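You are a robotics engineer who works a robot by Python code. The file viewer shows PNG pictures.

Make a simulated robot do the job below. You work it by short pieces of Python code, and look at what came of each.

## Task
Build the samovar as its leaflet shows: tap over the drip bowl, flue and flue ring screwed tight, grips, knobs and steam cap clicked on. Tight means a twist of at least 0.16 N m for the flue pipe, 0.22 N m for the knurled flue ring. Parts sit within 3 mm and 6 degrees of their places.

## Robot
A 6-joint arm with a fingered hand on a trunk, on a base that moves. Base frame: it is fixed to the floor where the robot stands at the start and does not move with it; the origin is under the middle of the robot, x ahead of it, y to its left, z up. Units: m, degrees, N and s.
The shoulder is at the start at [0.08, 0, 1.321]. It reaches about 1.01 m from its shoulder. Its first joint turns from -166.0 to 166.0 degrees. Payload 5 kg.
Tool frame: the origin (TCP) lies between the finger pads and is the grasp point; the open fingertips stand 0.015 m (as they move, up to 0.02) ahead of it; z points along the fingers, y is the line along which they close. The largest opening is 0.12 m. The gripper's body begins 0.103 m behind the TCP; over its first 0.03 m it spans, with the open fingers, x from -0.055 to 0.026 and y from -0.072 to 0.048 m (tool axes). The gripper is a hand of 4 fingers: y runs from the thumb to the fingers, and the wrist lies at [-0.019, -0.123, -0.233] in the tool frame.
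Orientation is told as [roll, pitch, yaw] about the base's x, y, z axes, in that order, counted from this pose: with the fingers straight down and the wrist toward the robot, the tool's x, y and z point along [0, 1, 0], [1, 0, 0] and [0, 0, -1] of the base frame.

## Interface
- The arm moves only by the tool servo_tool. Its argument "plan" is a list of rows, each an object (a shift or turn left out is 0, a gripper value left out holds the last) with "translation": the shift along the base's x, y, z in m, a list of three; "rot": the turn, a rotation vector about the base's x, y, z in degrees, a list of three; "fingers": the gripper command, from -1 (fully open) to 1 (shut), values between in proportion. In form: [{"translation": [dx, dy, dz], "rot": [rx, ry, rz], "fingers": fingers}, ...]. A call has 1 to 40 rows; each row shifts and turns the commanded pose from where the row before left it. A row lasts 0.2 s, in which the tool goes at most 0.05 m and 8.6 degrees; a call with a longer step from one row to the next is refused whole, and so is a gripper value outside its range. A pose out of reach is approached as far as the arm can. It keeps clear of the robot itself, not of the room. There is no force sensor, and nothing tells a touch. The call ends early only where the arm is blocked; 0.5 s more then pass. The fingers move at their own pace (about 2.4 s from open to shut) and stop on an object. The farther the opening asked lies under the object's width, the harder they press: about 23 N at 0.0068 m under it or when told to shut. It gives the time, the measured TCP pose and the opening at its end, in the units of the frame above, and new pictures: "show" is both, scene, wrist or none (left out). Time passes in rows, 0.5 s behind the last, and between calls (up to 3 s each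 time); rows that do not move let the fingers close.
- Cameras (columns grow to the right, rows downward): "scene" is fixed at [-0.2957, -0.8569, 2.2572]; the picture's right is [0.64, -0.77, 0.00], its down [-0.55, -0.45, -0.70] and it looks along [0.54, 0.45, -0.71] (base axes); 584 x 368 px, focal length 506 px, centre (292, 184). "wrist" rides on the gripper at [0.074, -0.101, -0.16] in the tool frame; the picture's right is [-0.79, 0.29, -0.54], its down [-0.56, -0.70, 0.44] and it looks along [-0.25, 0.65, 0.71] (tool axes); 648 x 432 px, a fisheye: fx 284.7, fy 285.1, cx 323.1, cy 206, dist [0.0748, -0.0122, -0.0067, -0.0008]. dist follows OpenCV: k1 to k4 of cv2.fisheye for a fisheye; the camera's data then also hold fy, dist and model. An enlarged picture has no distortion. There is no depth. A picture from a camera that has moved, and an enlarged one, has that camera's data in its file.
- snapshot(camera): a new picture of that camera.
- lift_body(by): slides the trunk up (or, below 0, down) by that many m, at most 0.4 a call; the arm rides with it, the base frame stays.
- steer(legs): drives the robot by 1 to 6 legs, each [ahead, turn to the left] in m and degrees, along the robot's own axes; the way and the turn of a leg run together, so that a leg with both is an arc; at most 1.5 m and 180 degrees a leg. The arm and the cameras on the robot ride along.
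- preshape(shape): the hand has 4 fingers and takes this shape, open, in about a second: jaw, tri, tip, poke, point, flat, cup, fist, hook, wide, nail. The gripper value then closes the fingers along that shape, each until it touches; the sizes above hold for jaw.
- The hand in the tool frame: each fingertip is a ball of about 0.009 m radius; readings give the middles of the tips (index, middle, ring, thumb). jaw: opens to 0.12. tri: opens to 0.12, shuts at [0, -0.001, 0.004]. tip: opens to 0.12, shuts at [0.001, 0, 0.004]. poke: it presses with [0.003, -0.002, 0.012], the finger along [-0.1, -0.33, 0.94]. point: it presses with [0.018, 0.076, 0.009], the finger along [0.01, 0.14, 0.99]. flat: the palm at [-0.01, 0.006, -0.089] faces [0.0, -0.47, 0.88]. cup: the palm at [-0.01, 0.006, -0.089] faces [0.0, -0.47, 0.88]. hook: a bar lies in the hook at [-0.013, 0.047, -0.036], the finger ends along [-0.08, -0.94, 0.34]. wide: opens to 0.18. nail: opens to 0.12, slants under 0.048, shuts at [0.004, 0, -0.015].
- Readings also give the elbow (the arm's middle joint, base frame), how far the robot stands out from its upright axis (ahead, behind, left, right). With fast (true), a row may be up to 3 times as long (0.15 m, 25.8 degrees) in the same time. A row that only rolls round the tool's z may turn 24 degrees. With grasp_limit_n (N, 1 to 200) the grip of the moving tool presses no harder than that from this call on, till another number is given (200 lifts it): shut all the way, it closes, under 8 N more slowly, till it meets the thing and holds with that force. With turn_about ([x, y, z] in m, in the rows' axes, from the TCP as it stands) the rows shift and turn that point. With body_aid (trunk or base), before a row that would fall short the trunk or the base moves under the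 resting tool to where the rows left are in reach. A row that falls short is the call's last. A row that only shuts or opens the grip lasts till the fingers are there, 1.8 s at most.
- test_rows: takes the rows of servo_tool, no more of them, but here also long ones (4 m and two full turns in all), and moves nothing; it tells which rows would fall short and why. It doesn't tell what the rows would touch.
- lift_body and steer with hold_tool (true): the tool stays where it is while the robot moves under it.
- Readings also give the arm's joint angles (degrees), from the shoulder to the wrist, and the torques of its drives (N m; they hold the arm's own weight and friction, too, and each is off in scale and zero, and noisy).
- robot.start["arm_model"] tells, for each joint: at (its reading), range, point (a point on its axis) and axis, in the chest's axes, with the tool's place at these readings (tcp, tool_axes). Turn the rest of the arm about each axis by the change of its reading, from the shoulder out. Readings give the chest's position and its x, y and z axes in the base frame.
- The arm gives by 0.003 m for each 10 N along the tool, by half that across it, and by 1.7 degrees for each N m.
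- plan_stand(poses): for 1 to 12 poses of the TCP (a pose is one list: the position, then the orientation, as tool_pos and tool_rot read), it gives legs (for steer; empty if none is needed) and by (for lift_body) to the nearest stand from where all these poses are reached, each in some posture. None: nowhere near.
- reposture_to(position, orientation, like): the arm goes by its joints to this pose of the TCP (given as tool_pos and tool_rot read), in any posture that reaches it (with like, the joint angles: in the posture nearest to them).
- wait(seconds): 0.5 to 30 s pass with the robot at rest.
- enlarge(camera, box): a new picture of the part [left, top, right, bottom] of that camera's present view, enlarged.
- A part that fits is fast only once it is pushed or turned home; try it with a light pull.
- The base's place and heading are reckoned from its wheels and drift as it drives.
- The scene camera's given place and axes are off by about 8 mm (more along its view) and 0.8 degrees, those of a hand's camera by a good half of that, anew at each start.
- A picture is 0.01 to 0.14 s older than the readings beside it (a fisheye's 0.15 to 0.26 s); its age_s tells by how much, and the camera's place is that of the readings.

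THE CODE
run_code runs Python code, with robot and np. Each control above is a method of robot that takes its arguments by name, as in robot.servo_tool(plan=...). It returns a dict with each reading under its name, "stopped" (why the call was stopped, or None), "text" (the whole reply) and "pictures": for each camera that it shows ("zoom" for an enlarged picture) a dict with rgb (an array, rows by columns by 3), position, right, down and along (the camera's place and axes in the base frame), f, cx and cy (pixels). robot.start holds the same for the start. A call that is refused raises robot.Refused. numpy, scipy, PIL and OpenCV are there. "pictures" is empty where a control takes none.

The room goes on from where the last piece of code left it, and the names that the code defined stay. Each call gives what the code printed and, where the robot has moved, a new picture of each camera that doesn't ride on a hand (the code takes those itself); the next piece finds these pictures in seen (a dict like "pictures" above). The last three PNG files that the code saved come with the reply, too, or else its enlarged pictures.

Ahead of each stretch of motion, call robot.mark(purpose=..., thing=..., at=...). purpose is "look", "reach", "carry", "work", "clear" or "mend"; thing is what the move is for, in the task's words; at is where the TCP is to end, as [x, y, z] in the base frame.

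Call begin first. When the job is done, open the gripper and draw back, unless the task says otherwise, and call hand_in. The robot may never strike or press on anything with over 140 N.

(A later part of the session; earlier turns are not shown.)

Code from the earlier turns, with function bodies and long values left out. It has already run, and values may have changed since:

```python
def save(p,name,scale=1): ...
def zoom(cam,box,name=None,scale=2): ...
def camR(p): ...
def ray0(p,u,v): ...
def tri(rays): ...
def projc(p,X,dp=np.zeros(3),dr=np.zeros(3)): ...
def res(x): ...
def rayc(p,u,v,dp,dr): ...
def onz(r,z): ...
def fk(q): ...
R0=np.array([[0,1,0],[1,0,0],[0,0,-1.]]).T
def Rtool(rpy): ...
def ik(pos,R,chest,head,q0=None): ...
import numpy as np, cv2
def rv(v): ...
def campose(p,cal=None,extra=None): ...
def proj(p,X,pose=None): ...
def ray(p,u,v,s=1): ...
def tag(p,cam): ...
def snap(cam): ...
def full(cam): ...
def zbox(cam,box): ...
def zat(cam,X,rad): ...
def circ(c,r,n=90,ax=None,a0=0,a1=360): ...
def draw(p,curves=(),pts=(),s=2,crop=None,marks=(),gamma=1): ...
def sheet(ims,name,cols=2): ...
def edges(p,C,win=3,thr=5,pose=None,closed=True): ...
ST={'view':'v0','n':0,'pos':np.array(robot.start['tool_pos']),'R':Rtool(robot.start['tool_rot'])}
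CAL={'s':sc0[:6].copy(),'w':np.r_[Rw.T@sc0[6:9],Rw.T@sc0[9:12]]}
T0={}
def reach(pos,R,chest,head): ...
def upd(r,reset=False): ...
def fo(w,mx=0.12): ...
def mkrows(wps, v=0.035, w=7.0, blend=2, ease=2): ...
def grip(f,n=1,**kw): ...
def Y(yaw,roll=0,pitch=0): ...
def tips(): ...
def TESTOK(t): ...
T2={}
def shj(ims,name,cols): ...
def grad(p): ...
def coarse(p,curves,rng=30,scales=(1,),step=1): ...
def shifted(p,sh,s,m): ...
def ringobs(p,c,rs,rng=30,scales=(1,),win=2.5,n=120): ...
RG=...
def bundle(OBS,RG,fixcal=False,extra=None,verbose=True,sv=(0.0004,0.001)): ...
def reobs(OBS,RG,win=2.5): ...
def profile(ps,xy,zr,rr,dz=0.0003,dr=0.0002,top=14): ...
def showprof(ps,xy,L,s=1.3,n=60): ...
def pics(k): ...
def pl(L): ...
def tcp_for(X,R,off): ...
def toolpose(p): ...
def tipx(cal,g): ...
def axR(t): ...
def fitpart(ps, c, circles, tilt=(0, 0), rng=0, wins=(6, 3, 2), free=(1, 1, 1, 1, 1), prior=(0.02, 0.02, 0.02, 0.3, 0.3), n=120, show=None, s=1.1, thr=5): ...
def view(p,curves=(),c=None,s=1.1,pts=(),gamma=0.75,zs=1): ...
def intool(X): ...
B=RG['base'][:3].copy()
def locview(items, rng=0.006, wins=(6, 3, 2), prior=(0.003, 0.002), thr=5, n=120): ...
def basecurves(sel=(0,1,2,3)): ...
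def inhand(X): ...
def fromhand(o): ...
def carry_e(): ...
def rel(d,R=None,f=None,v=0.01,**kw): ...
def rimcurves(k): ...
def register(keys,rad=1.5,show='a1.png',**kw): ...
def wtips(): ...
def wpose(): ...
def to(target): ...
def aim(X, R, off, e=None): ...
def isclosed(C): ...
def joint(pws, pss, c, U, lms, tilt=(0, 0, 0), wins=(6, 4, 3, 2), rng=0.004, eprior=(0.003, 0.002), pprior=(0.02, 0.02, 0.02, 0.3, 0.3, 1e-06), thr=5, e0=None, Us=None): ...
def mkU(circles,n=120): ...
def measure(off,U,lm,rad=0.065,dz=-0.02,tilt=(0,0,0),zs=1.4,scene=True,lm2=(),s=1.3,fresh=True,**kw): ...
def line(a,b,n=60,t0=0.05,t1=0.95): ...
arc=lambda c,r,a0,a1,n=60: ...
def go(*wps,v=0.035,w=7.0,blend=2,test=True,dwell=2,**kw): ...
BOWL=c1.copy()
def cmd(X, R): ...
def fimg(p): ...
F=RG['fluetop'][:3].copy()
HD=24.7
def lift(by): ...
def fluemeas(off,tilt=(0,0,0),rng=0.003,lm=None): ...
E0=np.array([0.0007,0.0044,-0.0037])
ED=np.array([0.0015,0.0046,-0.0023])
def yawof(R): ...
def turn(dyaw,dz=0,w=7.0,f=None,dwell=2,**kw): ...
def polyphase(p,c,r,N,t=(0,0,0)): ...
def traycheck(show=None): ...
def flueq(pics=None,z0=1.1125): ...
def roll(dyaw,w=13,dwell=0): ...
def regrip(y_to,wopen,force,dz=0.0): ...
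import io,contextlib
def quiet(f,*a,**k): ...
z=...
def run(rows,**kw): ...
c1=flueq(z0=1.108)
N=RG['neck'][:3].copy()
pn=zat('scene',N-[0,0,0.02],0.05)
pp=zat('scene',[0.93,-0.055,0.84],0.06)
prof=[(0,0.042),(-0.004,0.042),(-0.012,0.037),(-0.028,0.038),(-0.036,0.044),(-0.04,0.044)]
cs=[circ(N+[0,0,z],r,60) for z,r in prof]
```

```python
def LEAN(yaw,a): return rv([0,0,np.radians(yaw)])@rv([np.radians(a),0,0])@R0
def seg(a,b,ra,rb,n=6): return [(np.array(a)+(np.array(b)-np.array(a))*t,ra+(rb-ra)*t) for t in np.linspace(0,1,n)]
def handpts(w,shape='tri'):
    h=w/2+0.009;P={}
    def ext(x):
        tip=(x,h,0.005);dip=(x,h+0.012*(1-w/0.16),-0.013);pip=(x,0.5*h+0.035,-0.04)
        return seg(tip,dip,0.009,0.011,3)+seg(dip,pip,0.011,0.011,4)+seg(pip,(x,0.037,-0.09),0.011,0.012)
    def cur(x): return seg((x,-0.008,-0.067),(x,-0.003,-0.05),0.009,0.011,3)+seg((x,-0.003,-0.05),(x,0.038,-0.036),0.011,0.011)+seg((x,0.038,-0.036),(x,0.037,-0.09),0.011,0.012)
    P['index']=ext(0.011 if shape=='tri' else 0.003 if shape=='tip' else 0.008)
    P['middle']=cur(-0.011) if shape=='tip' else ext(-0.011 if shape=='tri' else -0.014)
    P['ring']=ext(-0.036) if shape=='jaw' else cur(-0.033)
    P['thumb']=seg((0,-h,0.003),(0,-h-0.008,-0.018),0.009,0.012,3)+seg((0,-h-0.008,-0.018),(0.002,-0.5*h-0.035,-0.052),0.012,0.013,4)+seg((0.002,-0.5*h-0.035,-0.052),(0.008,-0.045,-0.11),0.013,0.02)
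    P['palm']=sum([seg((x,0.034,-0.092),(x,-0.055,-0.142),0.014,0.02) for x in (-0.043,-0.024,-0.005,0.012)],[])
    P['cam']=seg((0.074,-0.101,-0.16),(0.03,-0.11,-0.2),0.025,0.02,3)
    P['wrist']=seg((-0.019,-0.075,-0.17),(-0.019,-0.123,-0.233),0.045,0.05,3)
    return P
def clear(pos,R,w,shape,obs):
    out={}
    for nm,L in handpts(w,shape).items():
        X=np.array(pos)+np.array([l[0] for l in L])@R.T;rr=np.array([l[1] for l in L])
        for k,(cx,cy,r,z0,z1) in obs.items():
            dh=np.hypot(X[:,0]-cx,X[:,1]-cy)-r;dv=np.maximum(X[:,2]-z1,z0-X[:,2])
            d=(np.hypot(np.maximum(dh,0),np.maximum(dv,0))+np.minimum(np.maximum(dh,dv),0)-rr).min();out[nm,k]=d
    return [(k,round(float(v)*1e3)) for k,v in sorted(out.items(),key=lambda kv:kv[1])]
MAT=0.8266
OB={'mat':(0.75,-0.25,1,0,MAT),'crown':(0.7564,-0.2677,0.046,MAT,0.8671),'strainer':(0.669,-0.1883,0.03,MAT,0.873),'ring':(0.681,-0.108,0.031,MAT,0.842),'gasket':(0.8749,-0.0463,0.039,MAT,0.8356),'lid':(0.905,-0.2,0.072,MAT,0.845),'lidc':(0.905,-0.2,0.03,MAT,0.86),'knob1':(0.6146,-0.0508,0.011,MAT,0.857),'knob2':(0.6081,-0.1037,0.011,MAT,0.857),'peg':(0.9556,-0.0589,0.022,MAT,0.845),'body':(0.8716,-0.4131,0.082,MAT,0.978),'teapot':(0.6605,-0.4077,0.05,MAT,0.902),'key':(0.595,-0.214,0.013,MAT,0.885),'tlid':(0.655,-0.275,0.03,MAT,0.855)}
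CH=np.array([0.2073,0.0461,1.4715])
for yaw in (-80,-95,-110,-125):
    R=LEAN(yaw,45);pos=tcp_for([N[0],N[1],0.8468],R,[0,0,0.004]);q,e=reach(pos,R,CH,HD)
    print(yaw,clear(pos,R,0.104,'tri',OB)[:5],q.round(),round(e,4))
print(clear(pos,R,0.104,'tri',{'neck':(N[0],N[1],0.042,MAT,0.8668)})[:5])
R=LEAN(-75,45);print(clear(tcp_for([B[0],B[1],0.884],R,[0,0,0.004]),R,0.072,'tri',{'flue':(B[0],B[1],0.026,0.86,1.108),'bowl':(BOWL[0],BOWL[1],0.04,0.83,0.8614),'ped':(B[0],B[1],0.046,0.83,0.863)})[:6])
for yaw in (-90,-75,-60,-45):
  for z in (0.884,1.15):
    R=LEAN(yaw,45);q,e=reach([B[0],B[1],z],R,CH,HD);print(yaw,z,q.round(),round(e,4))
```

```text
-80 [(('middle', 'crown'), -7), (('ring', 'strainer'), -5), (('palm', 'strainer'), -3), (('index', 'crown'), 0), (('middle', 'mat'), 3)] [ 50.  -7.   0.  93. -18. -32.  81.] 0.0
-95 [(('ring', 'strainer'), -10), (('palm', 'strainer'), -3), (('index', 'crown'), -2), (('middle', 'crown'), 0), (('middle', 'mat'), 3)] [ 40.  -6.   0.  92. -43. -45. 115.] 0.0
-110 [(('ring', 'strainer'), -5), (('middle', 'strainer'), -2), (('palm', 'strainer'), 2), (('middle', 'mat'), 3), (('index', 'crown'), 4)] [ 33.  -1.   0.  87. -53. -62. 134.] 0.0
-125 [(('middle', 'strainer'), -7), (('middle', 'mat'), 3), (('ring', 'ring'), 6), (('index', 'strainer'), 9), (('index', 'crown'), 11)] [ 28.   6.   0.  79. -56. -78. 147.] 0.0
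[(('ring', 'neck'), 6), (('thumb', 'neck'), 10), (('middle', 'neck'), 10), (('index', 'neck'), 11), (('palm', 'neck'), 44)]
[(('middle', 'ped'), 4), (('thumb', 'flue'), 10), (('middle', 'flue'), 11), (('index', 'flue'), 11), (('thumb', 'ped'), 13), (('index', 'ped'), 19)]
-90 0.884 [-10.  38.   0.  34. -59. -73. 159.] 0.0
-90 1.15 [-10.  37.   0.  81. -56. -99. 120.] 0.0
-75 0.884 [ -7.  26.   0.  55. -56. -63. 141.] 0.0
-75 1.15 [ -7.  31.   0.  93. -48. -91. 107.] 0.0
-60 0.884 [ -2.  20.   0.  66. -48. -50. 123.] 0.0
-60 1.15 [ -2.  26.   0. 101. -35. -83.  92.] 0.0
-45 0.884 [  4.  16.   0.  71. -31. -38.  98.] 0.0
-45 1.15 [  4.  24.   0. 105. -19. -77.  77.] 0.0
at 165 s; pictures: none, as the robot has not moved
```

```python
for shape in ('tri','tip'):
  for a in (38,45):
    res_=[]
    for yaw in range(-170,40,5):
        R=LEAN(yaw,a);pos=tcp_for([N[0],N[1],0.8475],R,[0,0,0.004]);cl=[c for c in clear(pos,R,0.098,shape,OB) if c[0][1]!='mat']
        res_.append((cl[0][1],yaw,cl[0][0],cl[1]))
    res_.sort(reverse=True);print(shape,a)
    for r_ in res_[:5]:
        R=LEAN(r_[1],a);q,e=reach([N[0],N[1],0.85],R,CH,HD);print('  ',r_,q.round(),round(e,4))
    R=LEAN(-75,a);print('  flue',clear(tcp_for([B[0],B[1],0.884],R,[0,0,0.004]),R,0.072,shape,{'flue':(B[0],B[1],0.026,0.86,1.108),'neck':(B[0],B[1],0.042,0.9,0.9035)})[:6])
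```

```text
tri 38
   (7, -165, ('index', 'strainer'), (('middle', 'ring'), 8)) [  29.   31.    0.   46.  -43. -103.  172.] 0.0062
   (6, 25, ('ring', 'lid'), (('thumb', 'strainer'), 6)) [ 68.  48.   0.  12.  48. -82. -71.] 0.007
   (6, -160, ('index', 'strainer'), (('ring', 'ring'), 7)) [  28.   29.    0.   49.  -45. -102.  170.] 0.0
   (5, 35, ('ring', 'lid'), (('wrist', 'body'), 10)) [ 66.  50.   0.  12.  44. -85. -76.] 0.0211
   (5, 30, ('ring', 'lid'), (('thumb', 'strainer'), 10)) [ 67.  49.   0.  12.  46. -84. -74.] 0.0142
  flue [(('index', 'neck'), -3), (('thumb', 'neck'), 0), (('ring', 'neck'), 4), (('middle', 'neck'), 5), (('thumb', 'flue'), 10), (('middle', 'flue'), 11)]
tri 45
   (3, -165, ('ring', 'ring'), (('middle', 'ring'), 6)) [  28.   28.    0.   50.  -47. -103.  172.] 0.0209
   (2, 20, ('ring', 'lid'), (('thumb', 'strainer'), 3)) [ 70.  47.   0.  12.  52. -83. -67.] 0.0156
   (2, -170, ('middle', 'ring'), (('ring', 'ring'), 5)) [  29.   29.    0.   50.  -45. -105.  172.] 0.0321
   (1, 15, ('thumb', 'strainer'), (('ring', 'crown'), 1)) [ 71.  46.   0.  12.  54. -81. -65.] 0.0077
   (1, -160, ('ring', 'ring'), (('index', 'strainer'), 6)) [  27.   26.    0.   51.  -49. -101.  172.] 0.01
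  flue [(('index', 'neck'), -3), (('thumb', 'neck'), 0), (('middle', 'neck'), 7), (('ring', 'neck'), 7), (('thumb', 'flue'), 10), (('middle', 'flue'), 11)]
tip 38
   (10, -170, ('ring', 'ring'), (('index', 'strainer'), 13)) [  30.   32.    0.   46.  -41. -105.  172.] 0.0178
   (8, -125, ('index', 'strainer'), (('ring', 'strainer'), 12)) [ 29.   8.   0.  80. -51. -82. 138.] 0.0
   (8, -165, ('ring', 'ring'), (('index', 'strainer'), 10)) [  29.   31.    0.   46.  -43. -103.  172.] 0.0062
   (7, -120, ('ring', 'strainer'), (('index', 'strainer'), 11)) [ 30.   6.   0.  83. -50. -77. 134.] 0.0
   (7, -160, ('ring', 'ring'), (('index', 'strainer'), 7)) [  28.   29.    0.   49.  -45. -102.  170.] 0.0
  flue [(('middle', 'neck'), -3), (('index', 'neck'), -1), (('thumb', 'neck'), 0), (('middle', 'flue'), 4), (('ring', 'neck'), 4), (('thumb', 'flue'), 10)]
tip 45
   (6, -120, ('index', 'strainer'), (('ring', 'strainer'), 7)) [ 29.   4.   0.  82. -55. -73. 143.] 0.0
   (5, -170, ('ring', 'ring'), (('index', 'strainer'), 13)) [  29.   29.    0.   50.  -45. -105.  172.] 0.0321
   (3, -125, ('index', 'strainer'), (('ring', 'ring'), 7)) [ 28.   6.   0.  79. -56. -77. 147.] 0.0
   (3, -165, ('ring', 'ring'), (('index', 'strainer'), 10)) [  28.   28.    0.   50.  -47. -103.  172.] 0.0209
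   (2, 20, ('ring', 'lid'), (('thumb', 'strainer'), 3)) [ 70.  47.   0.  12.  52. -83. -67.] 0.0156
  flue [(('middle', 'neck'), -5), (('index', 'neck'), 0), (('thumb', 'neck'), 0), (('ring', 'neck'), 7), (('middle', 'flue'), 7), (('thumb', 'flue'), 10)]
at 165 s; pictures: none, as the robot has not moved
```

```python
robot.mark(purpose='reach',thing='neck',at=[N[0],N[1],0.857])
upd(robot.preshape(shape='tip'));print(ST['r']['fingertips'])
CAL[ST['view']]=np.r_[E0,0,0,0];p,R=wpose()
ph_=zat('scene',p+[0,0,0.05],0.07);pw_=zat('wrist',p+R@[0,0.03,-0.04],0.06)
def gridc(x): return [np.array([p+R@np.array([x,y,z]) for z in np.arange(-0.1,0.001,0.002)]) for y in (0,0.02,0.04,0.06)]+[np.array([p+R@np.array([x,y,z]) for y in np.arange(-0.02,0.07,0.002)]) for z in (-0.02,-0.04,-0.06,-0.08)]
draw(ph_,gridc(-0.043),pts=wtips(),s=3,gamma=0.6,crop=[100,0,500,368]).save('a1.png')
view(pw_,gridc(-0.001),pts=wtips(),s=1.6,gamma=0.5).save('a2.png')
```

```text
[v66] t=165.4 pos [0.9489, 0.2866, 1.1477] rot [-0.2, 0.0, -1.1] open 0.1134 | dev mm [ 0.4 -1.2  2.1] deg [-0.2  0.  -0.1] | q [5.3, 40.7, 0.0, 89.9, -12.3, -95.1, 15.4] tq [-0.25, 24.5, -1.24, 11.06, -0.2, 1.5, -0.08]  
[[0.001, 0.0663, 0.0041], [-0.0125, -0.0041, -0.0494], [-0.0338, -0.0082, -0.0649], [0.0001, -0.0698, 0.0014]]
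at 167 s; pictures: scene, a1.png, a2.png
```

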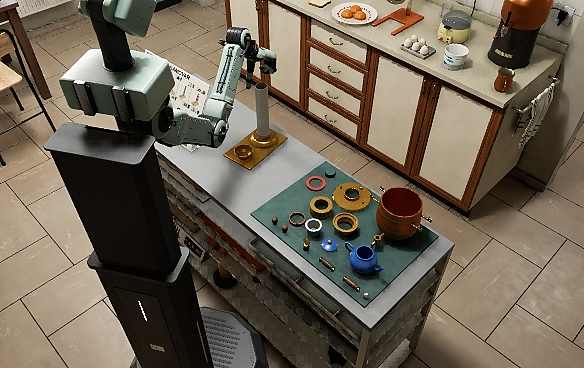

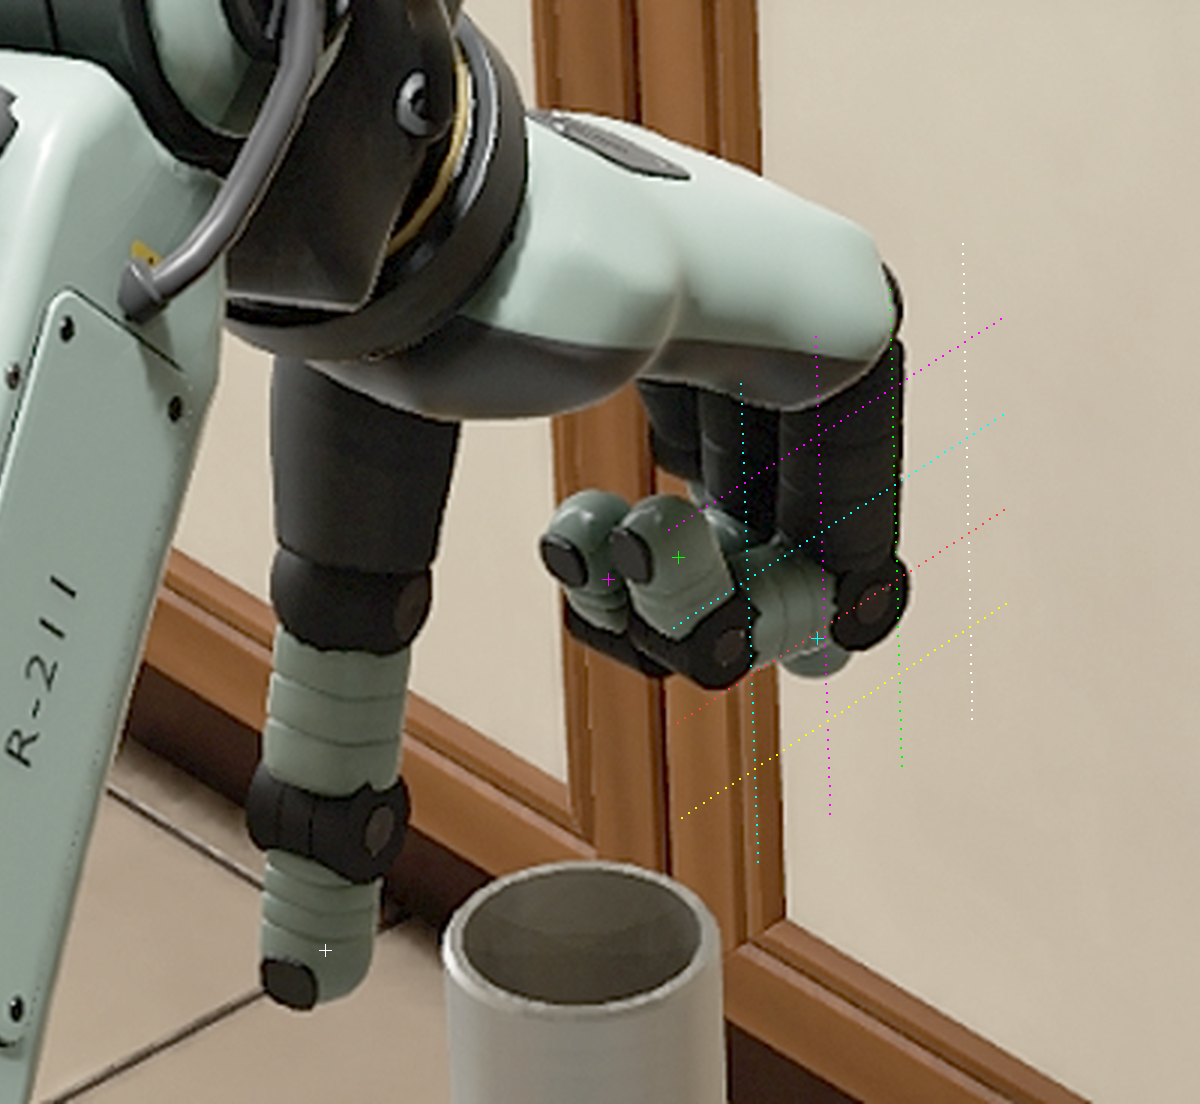

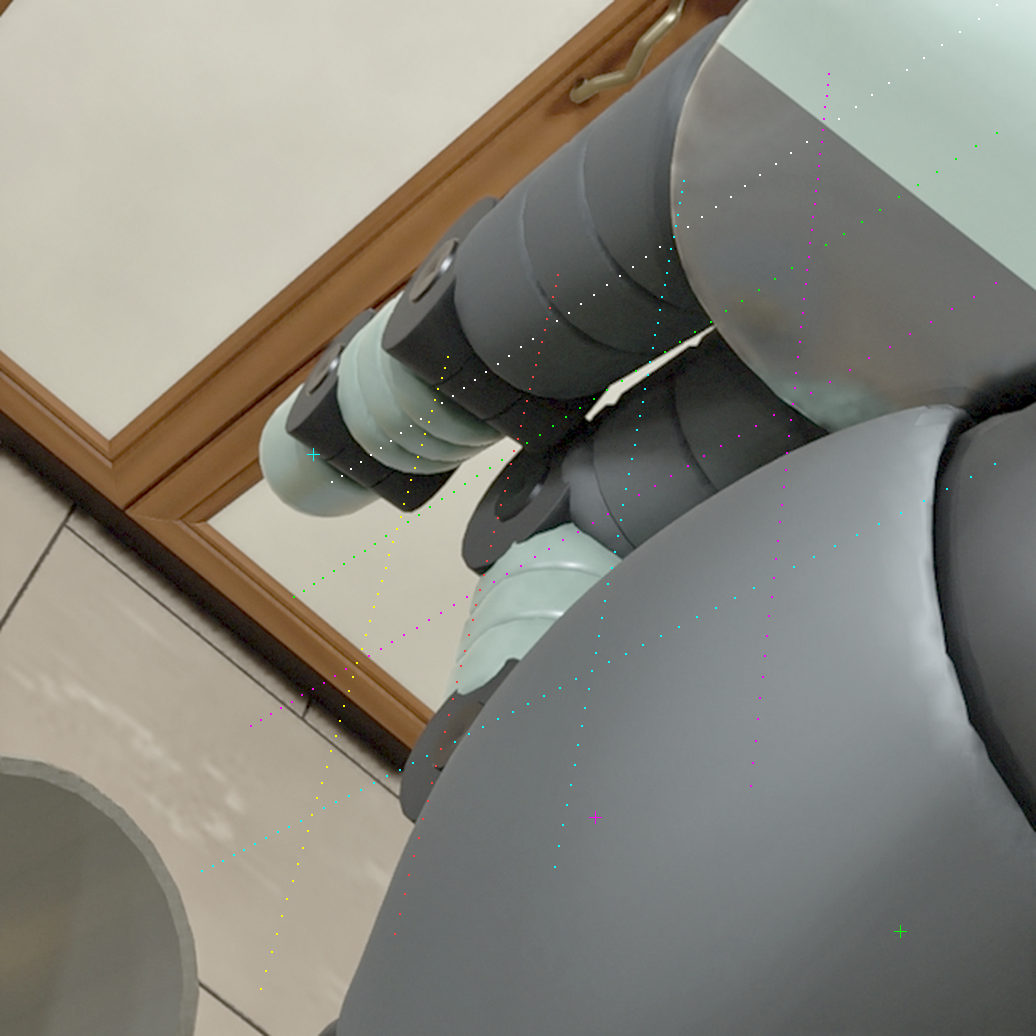

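```python
def onx(pic,u,v,s,x):
    o,d=ray(pic,u,v,s);p,R=wpose();o=R.T@(o-p);d=R.T@d;return o+d*(x-o[0])/d[0]
print('iPIP',onx(pw_,435,268,1.6,0.017),'iDIP',onx(pw_,322,378,1.6,0.0135),'mPIP',onx(pw_,522,492,1.6,-0.0005),'mDIP',onx(pw_,455,750,1.6,-0.002))
print('rPIP',onx(ph_,872+300,607,3,-0.044),'rDIP',onx(ph_,730+300,650,3,-0.044),'tMCP',onx(ph_,408+300,605,3,-0.013),'tIP',onx(ph_,380+300,832,3,-0.012))
def handpts(w,shape='tri'):
    h=w/2+0.009;P={}
    def ext(x):
        tip=np.array([h,0.005]);m=np.array([0.033,-0.088]);dip=tip+0.017*np.array([np.sin(np.radians(48-w*300)),-np.cos(np.radians(48-w*300))])
        d=np.linalg.norm(dip-m);L1,L2=0.05,0.039;a_=min((L1**2-L2**2+d*d)/(2*d),L1);u=(dip-m)/d;pip=m+a_*u+np.sqrt(L1**2-a_**2)*np.array([u[1],-u[0]])
        f=lambda q:(x,q[0],q[1])
        return seg(f(tip),f(dip),0.009,0.0105,3)+seg(f(dip),f(pip),0.0105,0.011,5)+seg(f(pip),f(m),0.011,0.012)
    def cur(x,dz): return seg((x,-0.008,-0.065+dz),(x,-0.005,-0.048+dz),0.009,0.0105,3)+seg((x,-0.005,-0.048+dz),(x,0.0335,-0.038),0.0105,0.011)+seg((x,0.0335,-0.038),(x,0.033,-0.088),0.011,0.012)
    P['index']=ext(0.011 if shape=='tri' else 0.003 if shape=='tip' else 0.008)
    P['middle']=cur(-0.0115,0.005) if shape=='tip' else ext(-0.011 if shape=='tri' else -0.014)
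    P['ring']=ext(-0.036) if shape=='jaw' else cur(-0.033,0)
    P['thumb']=seg((0,-h,0.003),(0,-h-0.006,-0.018),0.009,0.012,3)+seg((0,-h-0.006,-0.018),(0.002,-0.5*h-0.03,-0.055),0.012,0.013,4)+seg((0.002,-0.5*h-0.03,-0.055),(0.008,-0.045,-0.11),0.013,0.02)
    P['palm']=sum([seg((x,0.032,-0.09),(x,-0.055,-0.142),0.014,0.02) for x in (-0.043,-0.024,-0.005,0.012)],[])
    P['cam']=seg((0.074,-0.101,-0.16),(0.03,-0.11,-0.2),0.025,0.02,3)
    P['wrist']=seg((-0.019,-0.075,-0.17),(-0.019,-0.123,-0.233),0.045,0.05,3)
    return P
print([np.round(l[0],3) for l in handpts(0.116)['index']][2:9:5])
for shape,a,zz in (('tri',36,0.8505),('tri',38,0.8505),('tip',45,0.855),('tip',50,0.856)):
    res_=[]
    for yaw in range(-150,10,3):
        R=LEAN(yaw,a);pos=tcp_for([N[0],N[1],zz],R,[0,0,0.004]);cl=[c for c in clear(pos,R,0.096,shape,OB) if c[0][1]!='mat']
        res_.append((cl[0][1],yaw,cl[0][0],cl[1]))
    res_.sort(reverse=True);print(shape,a,res_[:3])
    R=LEAN(-75,a);print('  flue',clear(tcp_for([B[0],B[1],zz+0.0366],R,[0,0,0.004]),R,0.072,shape,{'flue':(B[0],B[1],0.026,0.86,1.108),'neck':(B[0],B[1],0.042,0.9015,0.9035)})[:6])
```

```text
iPIP [ 0.017   0.0507 -0.0444] iDIP [ 0.0135  0.0547 -0.0183] mPIP [-0.0005  0.031  -0.044 ] mDIP [-0.002   0.0002 -0.0408]
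rPIP [-0.044   0.0319 -0.0388] rDIP [-0.044  -0.0065 -0.049 ] tMCP [-0.013  -0.0562 -0.0703] tIP [-0.012  -0.0659 -0.0274]
[array([ 0.011,  0.071, -0.012]), array([ 0.011,  0.066, -0.05 ])]
tri 36 [(5, -111, ('ring', 'strainer'), (('index', 'crown'), 5)), (5, -114, ('middle', 'strainer'), (('index', 'crown'), 7)), (5, -150, ('middle', 'strainer'), (('index', 'strainer'), 6))]
  flue [(('thumb', 'neck'), -2), (('index', 'neck'), -2), (('ring', 'neck'), 4), (('middle', 'neck'), 6), (('thumb', 'flue'), 10), (('middle', 'flue'), 11)]
tri 38 [(5, -150, ('middle', 'strainer'), (('index', 'strainer'), 6)), (4, -111, ('ring', 'strainer'), (('middle', 'strainer'), 5)), (3, 9, ('thumb', 'strainer'), (('middle', 'lid'), 4))]
  flue [(('index', 'neck'), -2), (('thumb', 'neck'), -2), (('ring', 'neck'), 4), (('middle', 'neck'), 6), (('thumb', 'flue'), 10), (('middle', 'flue'), 11)]
tip 45 [(10, -120, ('index', 'strainer'), (('ring', 'strainer'), 11)), (9, -123, ('index', 'strainer'), (('ring', 'ring'), 14)), (8, -117, ('ring', 'strainer'), (('index', 'strainer'), 12))]
  flue [(('thumb', 'neck'), -4), (('index', 'neck'), -2), (('middle', 'neck'), 0), (('middle', 'flue'), 4), (('ring', 'neck'), 6), (('thumb', 'flue'), 10)]
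tip 50 [(8, -117, ('ring', 'strainer'), (('index', 'strainer'), 9)), (7, -120, ('index', 'strainer'), (('ring', 'ring'), 11)), (6, -123, ('index', 'strainer'), (('ring', 'ring'), 10))]
  flue [(('thumb', 'neck'), -4), (('index', 'neck'), -2), (('middle', 'neck'), -2), (('middle', 'flue'), 6), (('ring', 'neck'), 7), (('thumb', 'flue'), 10)]
at 167 s; pictures: none, as the robot has not moved
```

```python
Rg=LEAN(-120,45)
def hdir(R): v=R[:,2]*[1,1,0];return v/np.linalg.norm(v)
pinch=np.array([N[0],N[1],0.8565])-0.002*hdir(Rg)
pg0=tcp_for(pinch,Rg,[0.0005,0,0.004])
go(([0.90,0.12,1.14],LEAN(-35,14),fo(0.098)),([0.80,-0.08,1.02],LEAN(-100,38)),(cmd(pg0+[0,0,0.075],Rg),Rg),(cmd(pg0+[0,0,0.04],Rg),Rg,None,0.02),v=0.04,dwell=3)
CAL[ST['view']]=np.r_[E0,0,0,0]
it=register(['neck','crown'],rng=0.004);print(ST['r']['fingertips'],ST['r']['elbow'])
view(zat('scene',N+[0,0,0.03],0.1),pts=wtips(),s=1.6).save('a2.png')
```

```text
[v67] t=175.0 pos [0.7657, -0.1492, 0.9046] rot [45.1, 0.1, -120.0] open 0.099 | dev mm [0.8 0.9 3.4] deg [ 0.  -0.1 -0. ] | q [29.5, 1.8, 0.0, 92.8, -53.3, -77.7, 134.9] tq [-0.52, 10.68, -1.25, 10.48, -1.55, 0.58, -0.19]  
view v67 mm [ 1.9  1.8 -3.3] deg [ 0.01 -0.04  0.04] +- [0.1 0.2 0.4] [59, 74, 96, 88]
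hand at [ 0.7677 -0.1495  0.9009]
[[0.0008, 0.0579, 0.0059], [-0.0112, -0.0039, -0.056], [-0.0338, -0.0082, -0.0649], [-0.0002, -0.0591, 0.0037]] [0.3285, 0.0738, 1.0638]
at 175 s; pictures: scene, a1.png, a2.png
```

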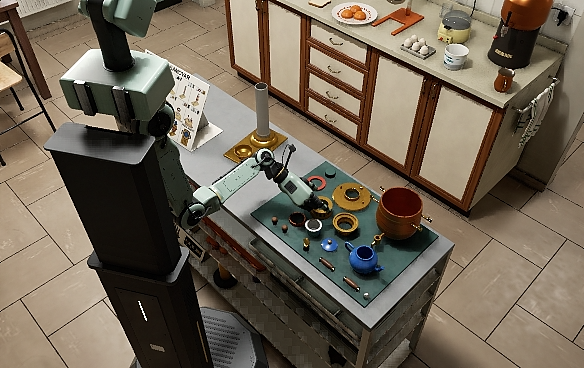

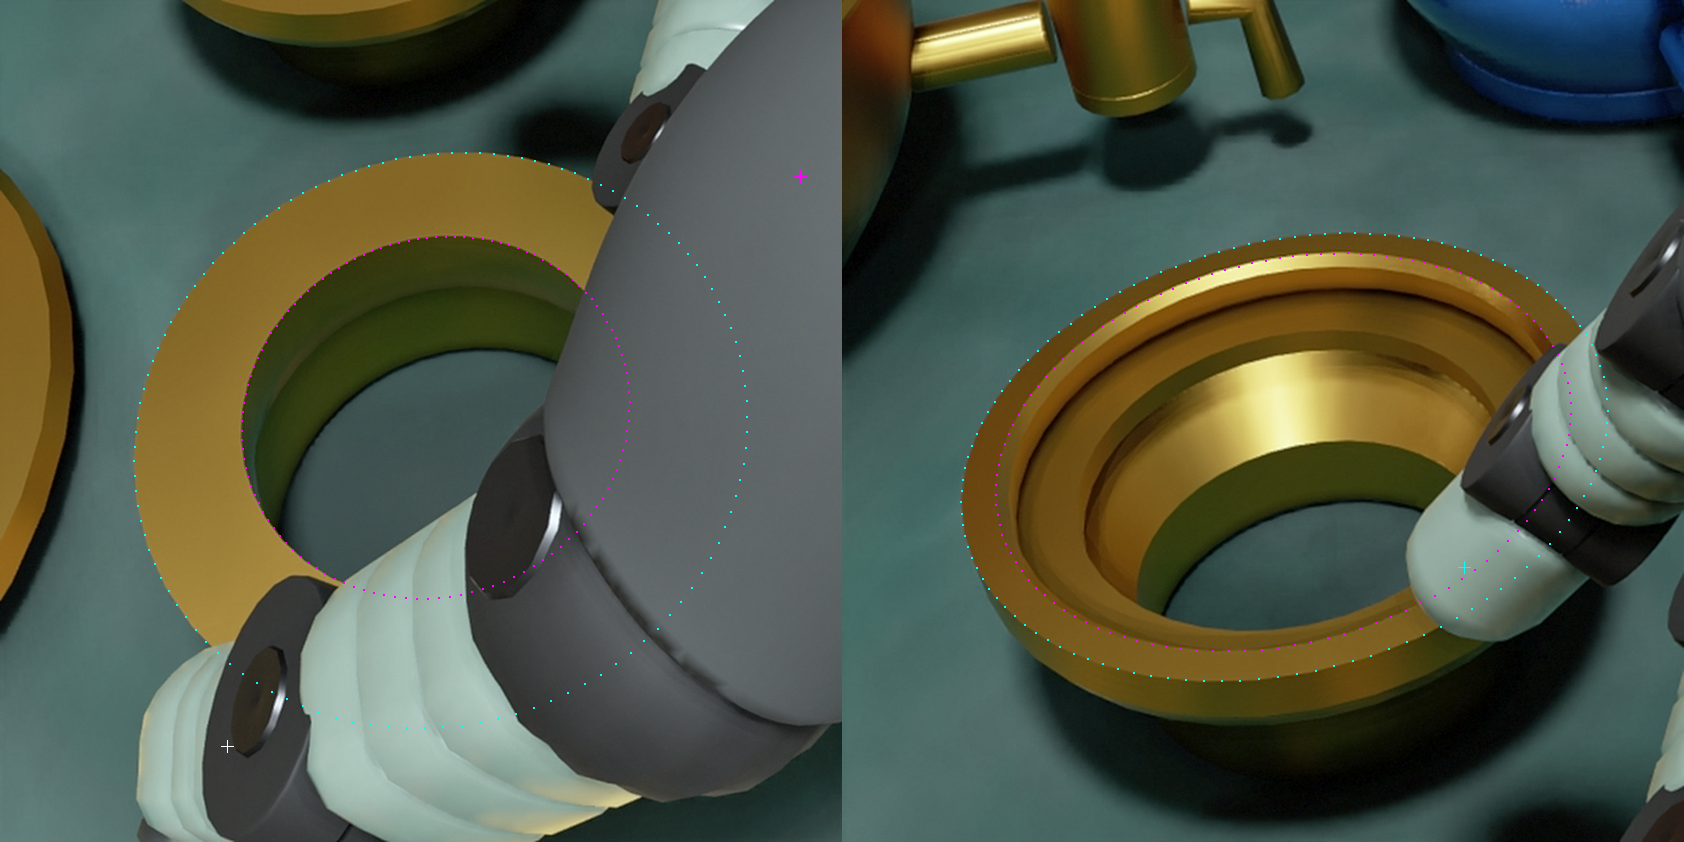

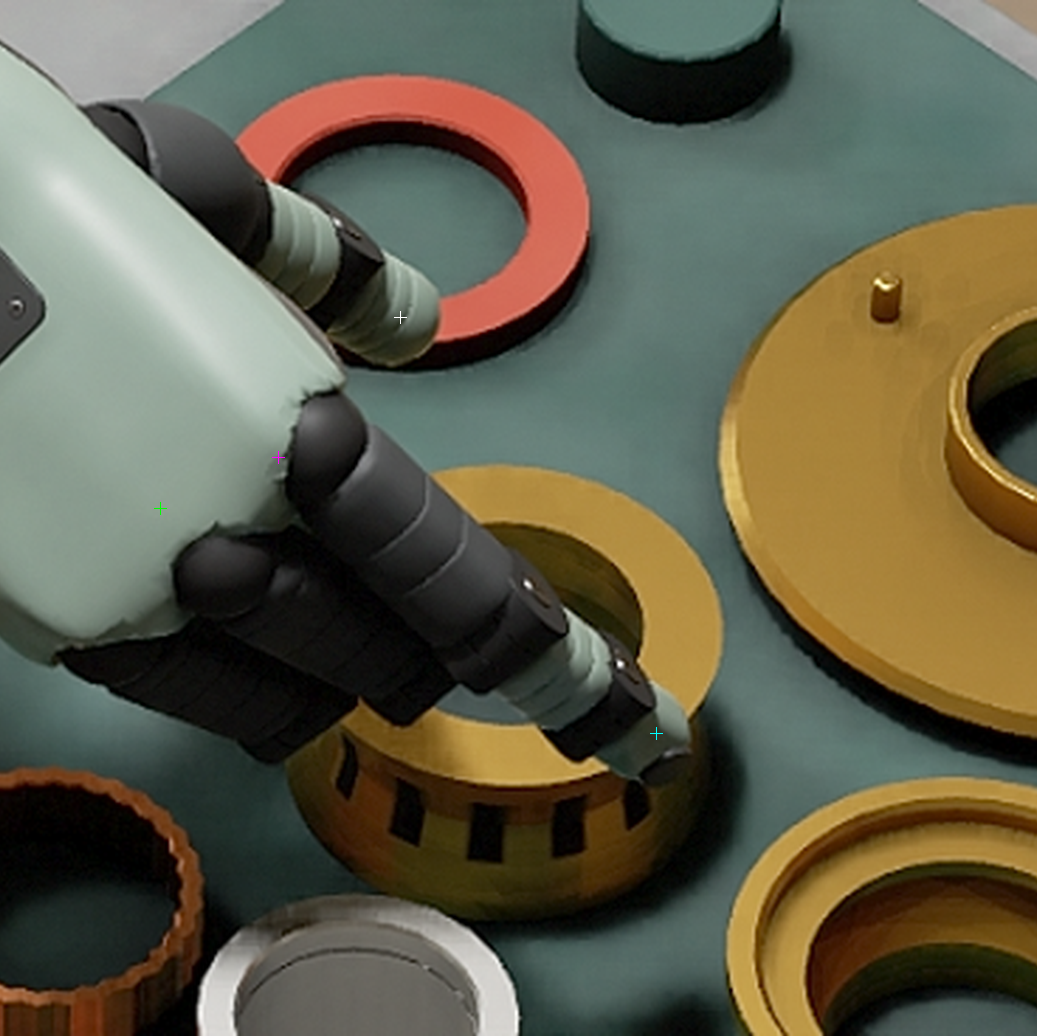

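```python
def sync():
    global ED;ED=wpose()[0]-ST['cp'];print('ED',(ED*1e3).round(1))
sync()
pg=to(pg0)
go((pg+[0,0,0.022],None),(pg,None,None,0.008),v=0.014,dwell=0)
r=grip(1,grasp_limit_n=10);print(r['fingertips'])
NKC=[(0,0.042),(0,0.0268)]
carry_e();pcr=zat('wrist',RG['crown'][:3],0.06);locview([(pcr,rimcurves('crown'))],rng=0.003)
c1,t1=measure(inhand(N),NKC,[],lm2=[(pcr,rimcurves('crown'))],rad=0.06,dz=-0.005,rng=0.004,zs=1.2);print(c1-N)
```

```text
ED [ 2.8  0.7 -0.4]
[v68] t=176.7 pos [0.7644, -0.1449, 0.8631] rot [45.2, 0.2, -119.9] open 0.099 | dev mm [0.8 1.3 3.8] deg [ 0.1 -0.3  0.1] | q [28.9, 2.2, 0.0, 85.4, -54.9, -74.1, 141.1] tq [0.41, 9.84, -1.14, 12.33, -1.57, 0.52, -0.08]  
[v69] t=179.0 pos [0.7645, -0.1463, 0.8621] rot [45.1, 0.1, -119.9] open 0.0673 | dev mm [ 0.9 -0.1  2.8] deg [ 0.  -0.1  0.1] | q [29.0, 2.2, 0.0, 85.3, -54.9, -74.0, 141.1] tq [-1.57, 12.07, -0.96, 11.59, -2.05, 0.54, 0.08]  
[[0.0002, 0.0425, 0.0052], [-0.0116, -0.0034, -0.0626], [-0.0328, -0.0081, -0.0725], [-0.0001, -0.0428, 0.0045]]
view v69 mm [ 2.5  2.2 -2. ] deg [ 0.07 -0.03  0.01] +- [0.3 0.3 0.4] [117, 110]
joint c [ 0.7711 -0.1479  0.867 ] rot [-0.1  0.2  0. ] +- [0.1 0.1 0.1] [0.2 0.2 0. ] | e [ 2.3  2.4 -1.8] [ 0.1  -0.04  0.1 ] [('wH', 70), ('wH', 120), ('sH', 80), ('sH', 101), ('wL', 116), ('wL', 111)]
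in hand [ 0.0096 -0.0003 -0.002 ]
[0.0002 0.0003 0.0002]
at 179 s; pictures: scene, a1.png
```

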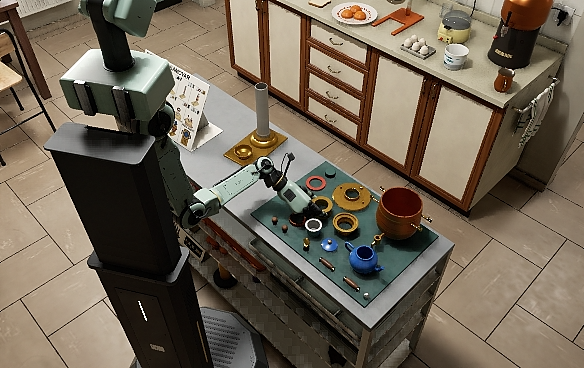

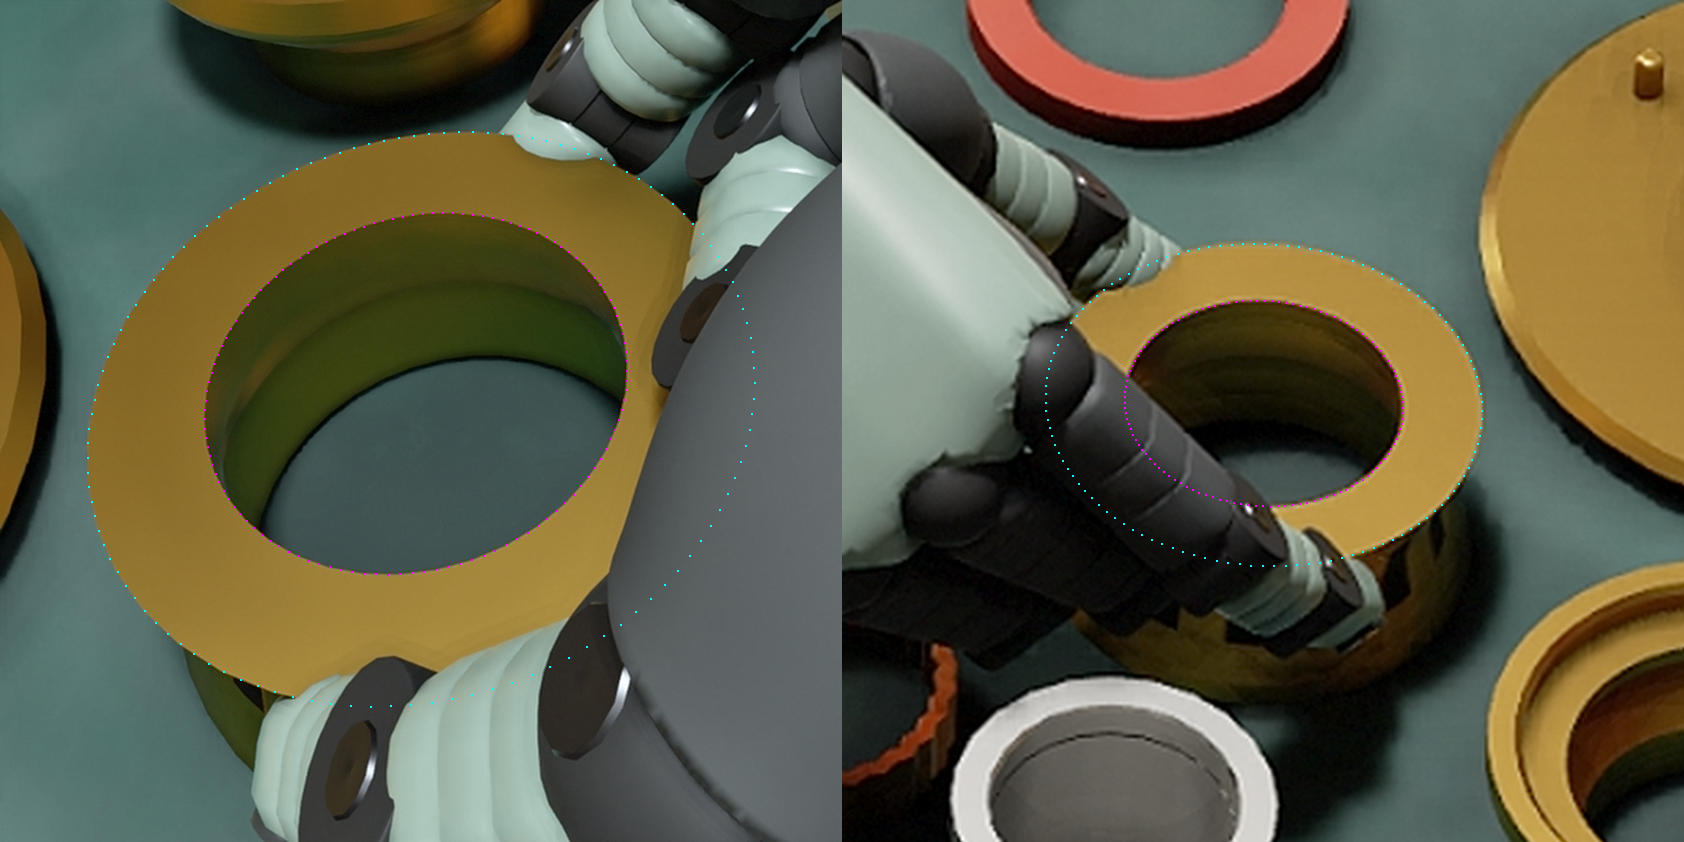

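```python
off=inhand(c1);Rp=LEAN(-70,45);FT=np.array([B[0],B[1],1.1081])
ED=np.array([0.0015,0.0035,-0.0012])
ph=cmd(tcp_for(FT+[0,0,0.05],Rp,off),Rp)
robot.mark(purpose='carry',thing='neck',at=[B[0],B[1],0.896])
go((ST['cp']+[0,0,0.03],None,None,0.014),(ST['cp']+[0.01,0.02,0.12],LEAN(-116,45)),(ph+[-0.04,-0.11,0.012],LEAN(-78,45)),(ph+[0,0,0.012],Rp),(ph,Rp,None,0.01),v=0.038,dwell=3)
CAL[ST['view']]=np.r_[E0,0,0,0];print(ST['r']['fingertips'])
def bowlcurves(): return [circ(BOWL,0.04,120),circ(BOWL,0.037,120)]
def ftcurves(): return [circ(FT,0.0247,120),circ(FT,0.0224,120)]
pbw=zat('wrist',BOWL,0.06);pb_=zat('wrist',B-[0,0,0.03],0.075)
locview([(pbw,bowlcurves()),(pb_,basecurves((2,3)))],rng=0.004)
c1,t1=measure(off,NKC,ftcurves(),lm2=[(pbw,bowlcurves()),(pb_,basecurves((2,3)))],rad=0.065,dz=-0.02,rng=0.003,zs=1.2);print('top',c1-FT,'bottom',c1-0.04*rv(t1)[:,2]-FT)
sheet([view(pbw,bowlcurves(),s=0.9),view(pb_,basecurves((2,3)),s=0.9)],'a2.png')
```

```text
[v70] t=183.9 pos [0.9436, 0.2875, 1.1517] rot [45.3, -0.1, -69.8] open 0.0661 | dev mm [0.9 0.3 0.6] deg [ 0.  -0.3  0.2] | q [-5.5, 28.4, 0.0, 98.1, -43.9, -88.3, 101.4] tq [-0.16, 21.1, -1.03, 11.47, -1.4, 1.88, 0.03]  
[[0.0002, 0.0425, 0.0052], [-0.0116, -0.0035, -0.0693], [-0.0327, -0.0046, -0.0777], [-0.0012, -0.0428, 0.003]]
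view v70 mm [ 2.   5.  -1.7] deg [ 0.08 -0.01  0.05] +- [0.5 0.5 0.3] [55, 120, 66, 84]
joint c [0.9485 0.2949 1.1611] rot [ 0.   4.2 -0. ] +- [0.3 0.2 0.3] [0.4 0.4 0. ] | e [ 1.4  5.1 -1.7] [ 0.07 -0.11  0.08] [('wH', 36), ('wH', 63), ('sH', 34), ('sH', 14), ('wL', 41), ('wL', 46), ('wL', 56), ('wL', 120), ('wL', 60), ('wL', 85)]
in hand [ 0.0104 -0.002  -0.005 ]
top [-0.0007  0.0022  0.053 ] bottom [-0.0036  0.0022  0.0131]
at 184 s; pictures: scene, a1.png, a2.png
```

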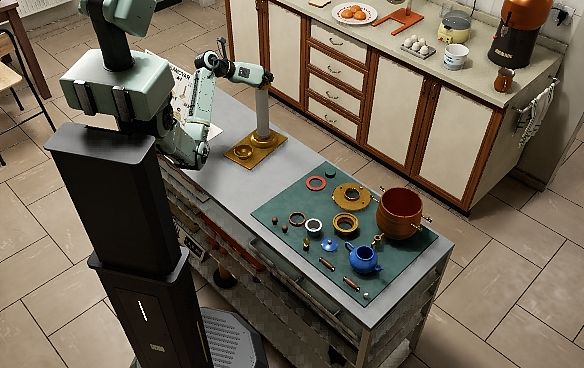

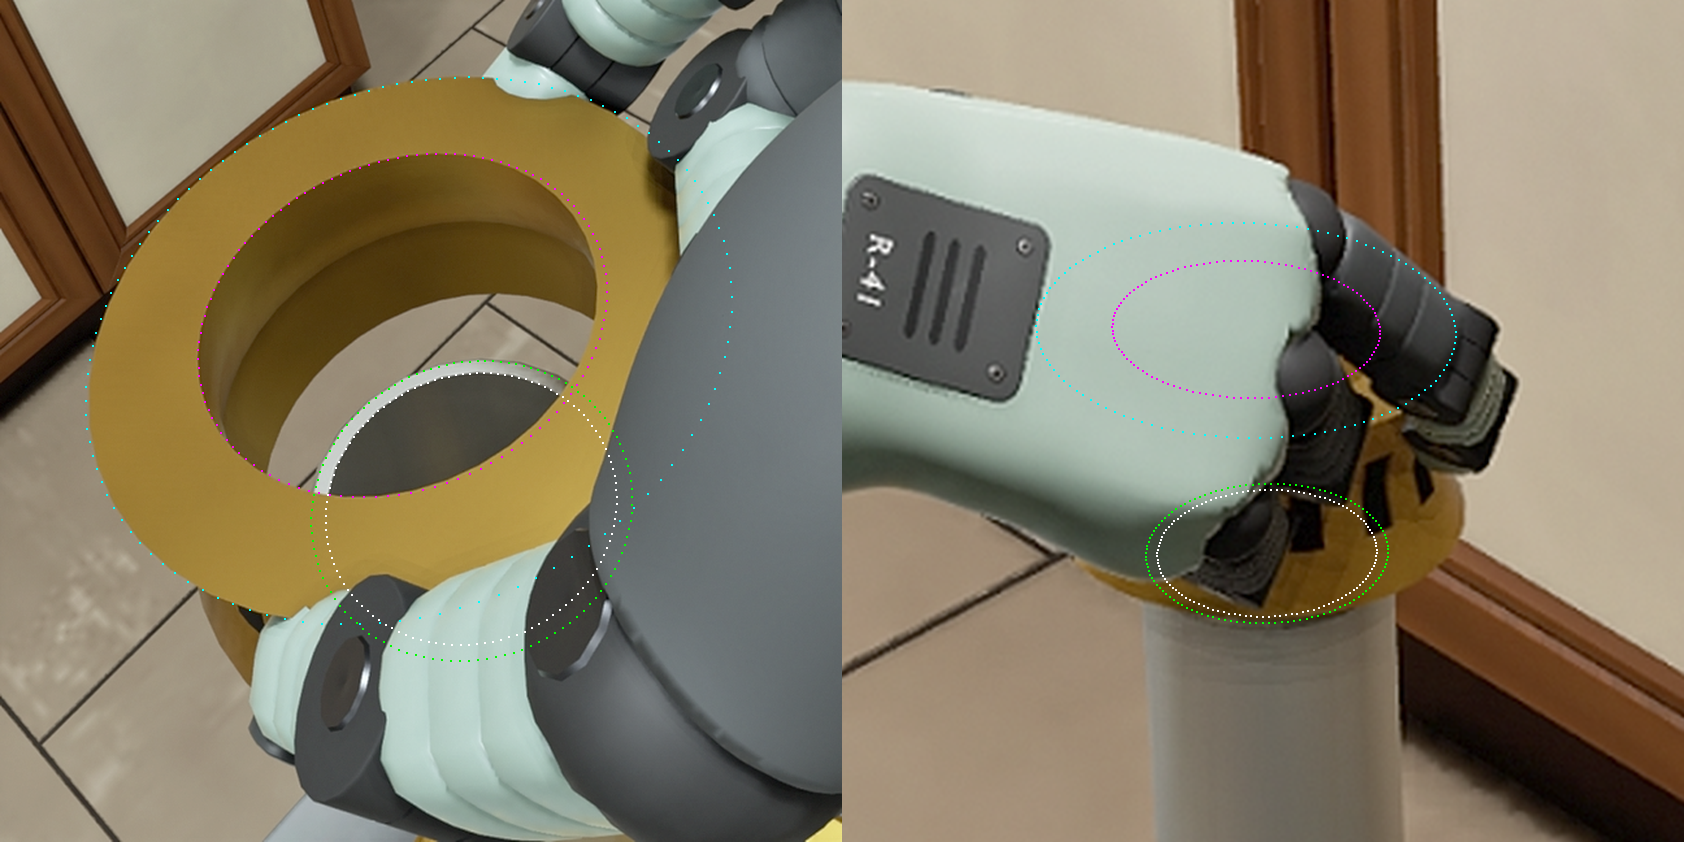

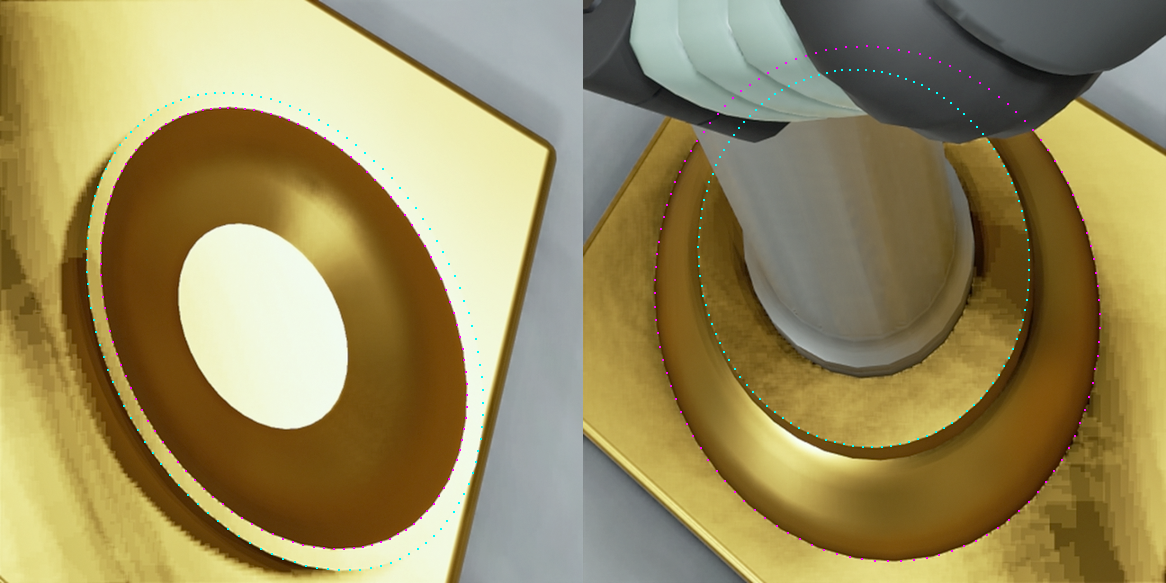

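```python
LMB=[(pbw,bowlcurves()),(pb_,basecurves((2,3)))]
c1,t1=measure(inhand(c1),NKC,ftcurves(),lm2=LMB,rad=0.065,dz=-0.02,rng=0,zs=1.2,scene=False,fresh=False,tilt=t1,wins=(12,8,6,4,3,2));print('top',c1-FT,'bottom',c1-0.04*rv(t1)[:,2]-FT)
print(pl([(z,r,s) for z,r,s in profile([T2['neck','wrist'],T0['neck','wrist'],it[0][0]],N[:2],(0.822,0.866),(0.025,0.036),top=5)]))
```

```text
joint c [0.9507 0.294  1.1583] rot [-1.5  4.3  0. ] +- [0.3 0.3 0.5] [0.3 0.3 0. ] | e [ 1.5  5.  -1.7] [ 0.09 -0.1   0.08] [('wH', 69), ('wH', 120), ('wL', 42), ('wL', 48), ('wL', 58), ('wL', 120), ('wL', 60), ('wL', 85)]
in hand [ 0.0097 -0.0004 -0.0018]
top [0.0016 0.0012 0.0502] bottom [-0.0014  0.0002  0.0103]
[(0.8658, 0.027, 0.62), (0.8523, 0.0274, 0.42), (0.8604, 0.0268, 0.37), (0.8559, 0.0272, 0.37), (0.8583, 0.027, 0.37)]
at 184 s; pictures: a1.png
```

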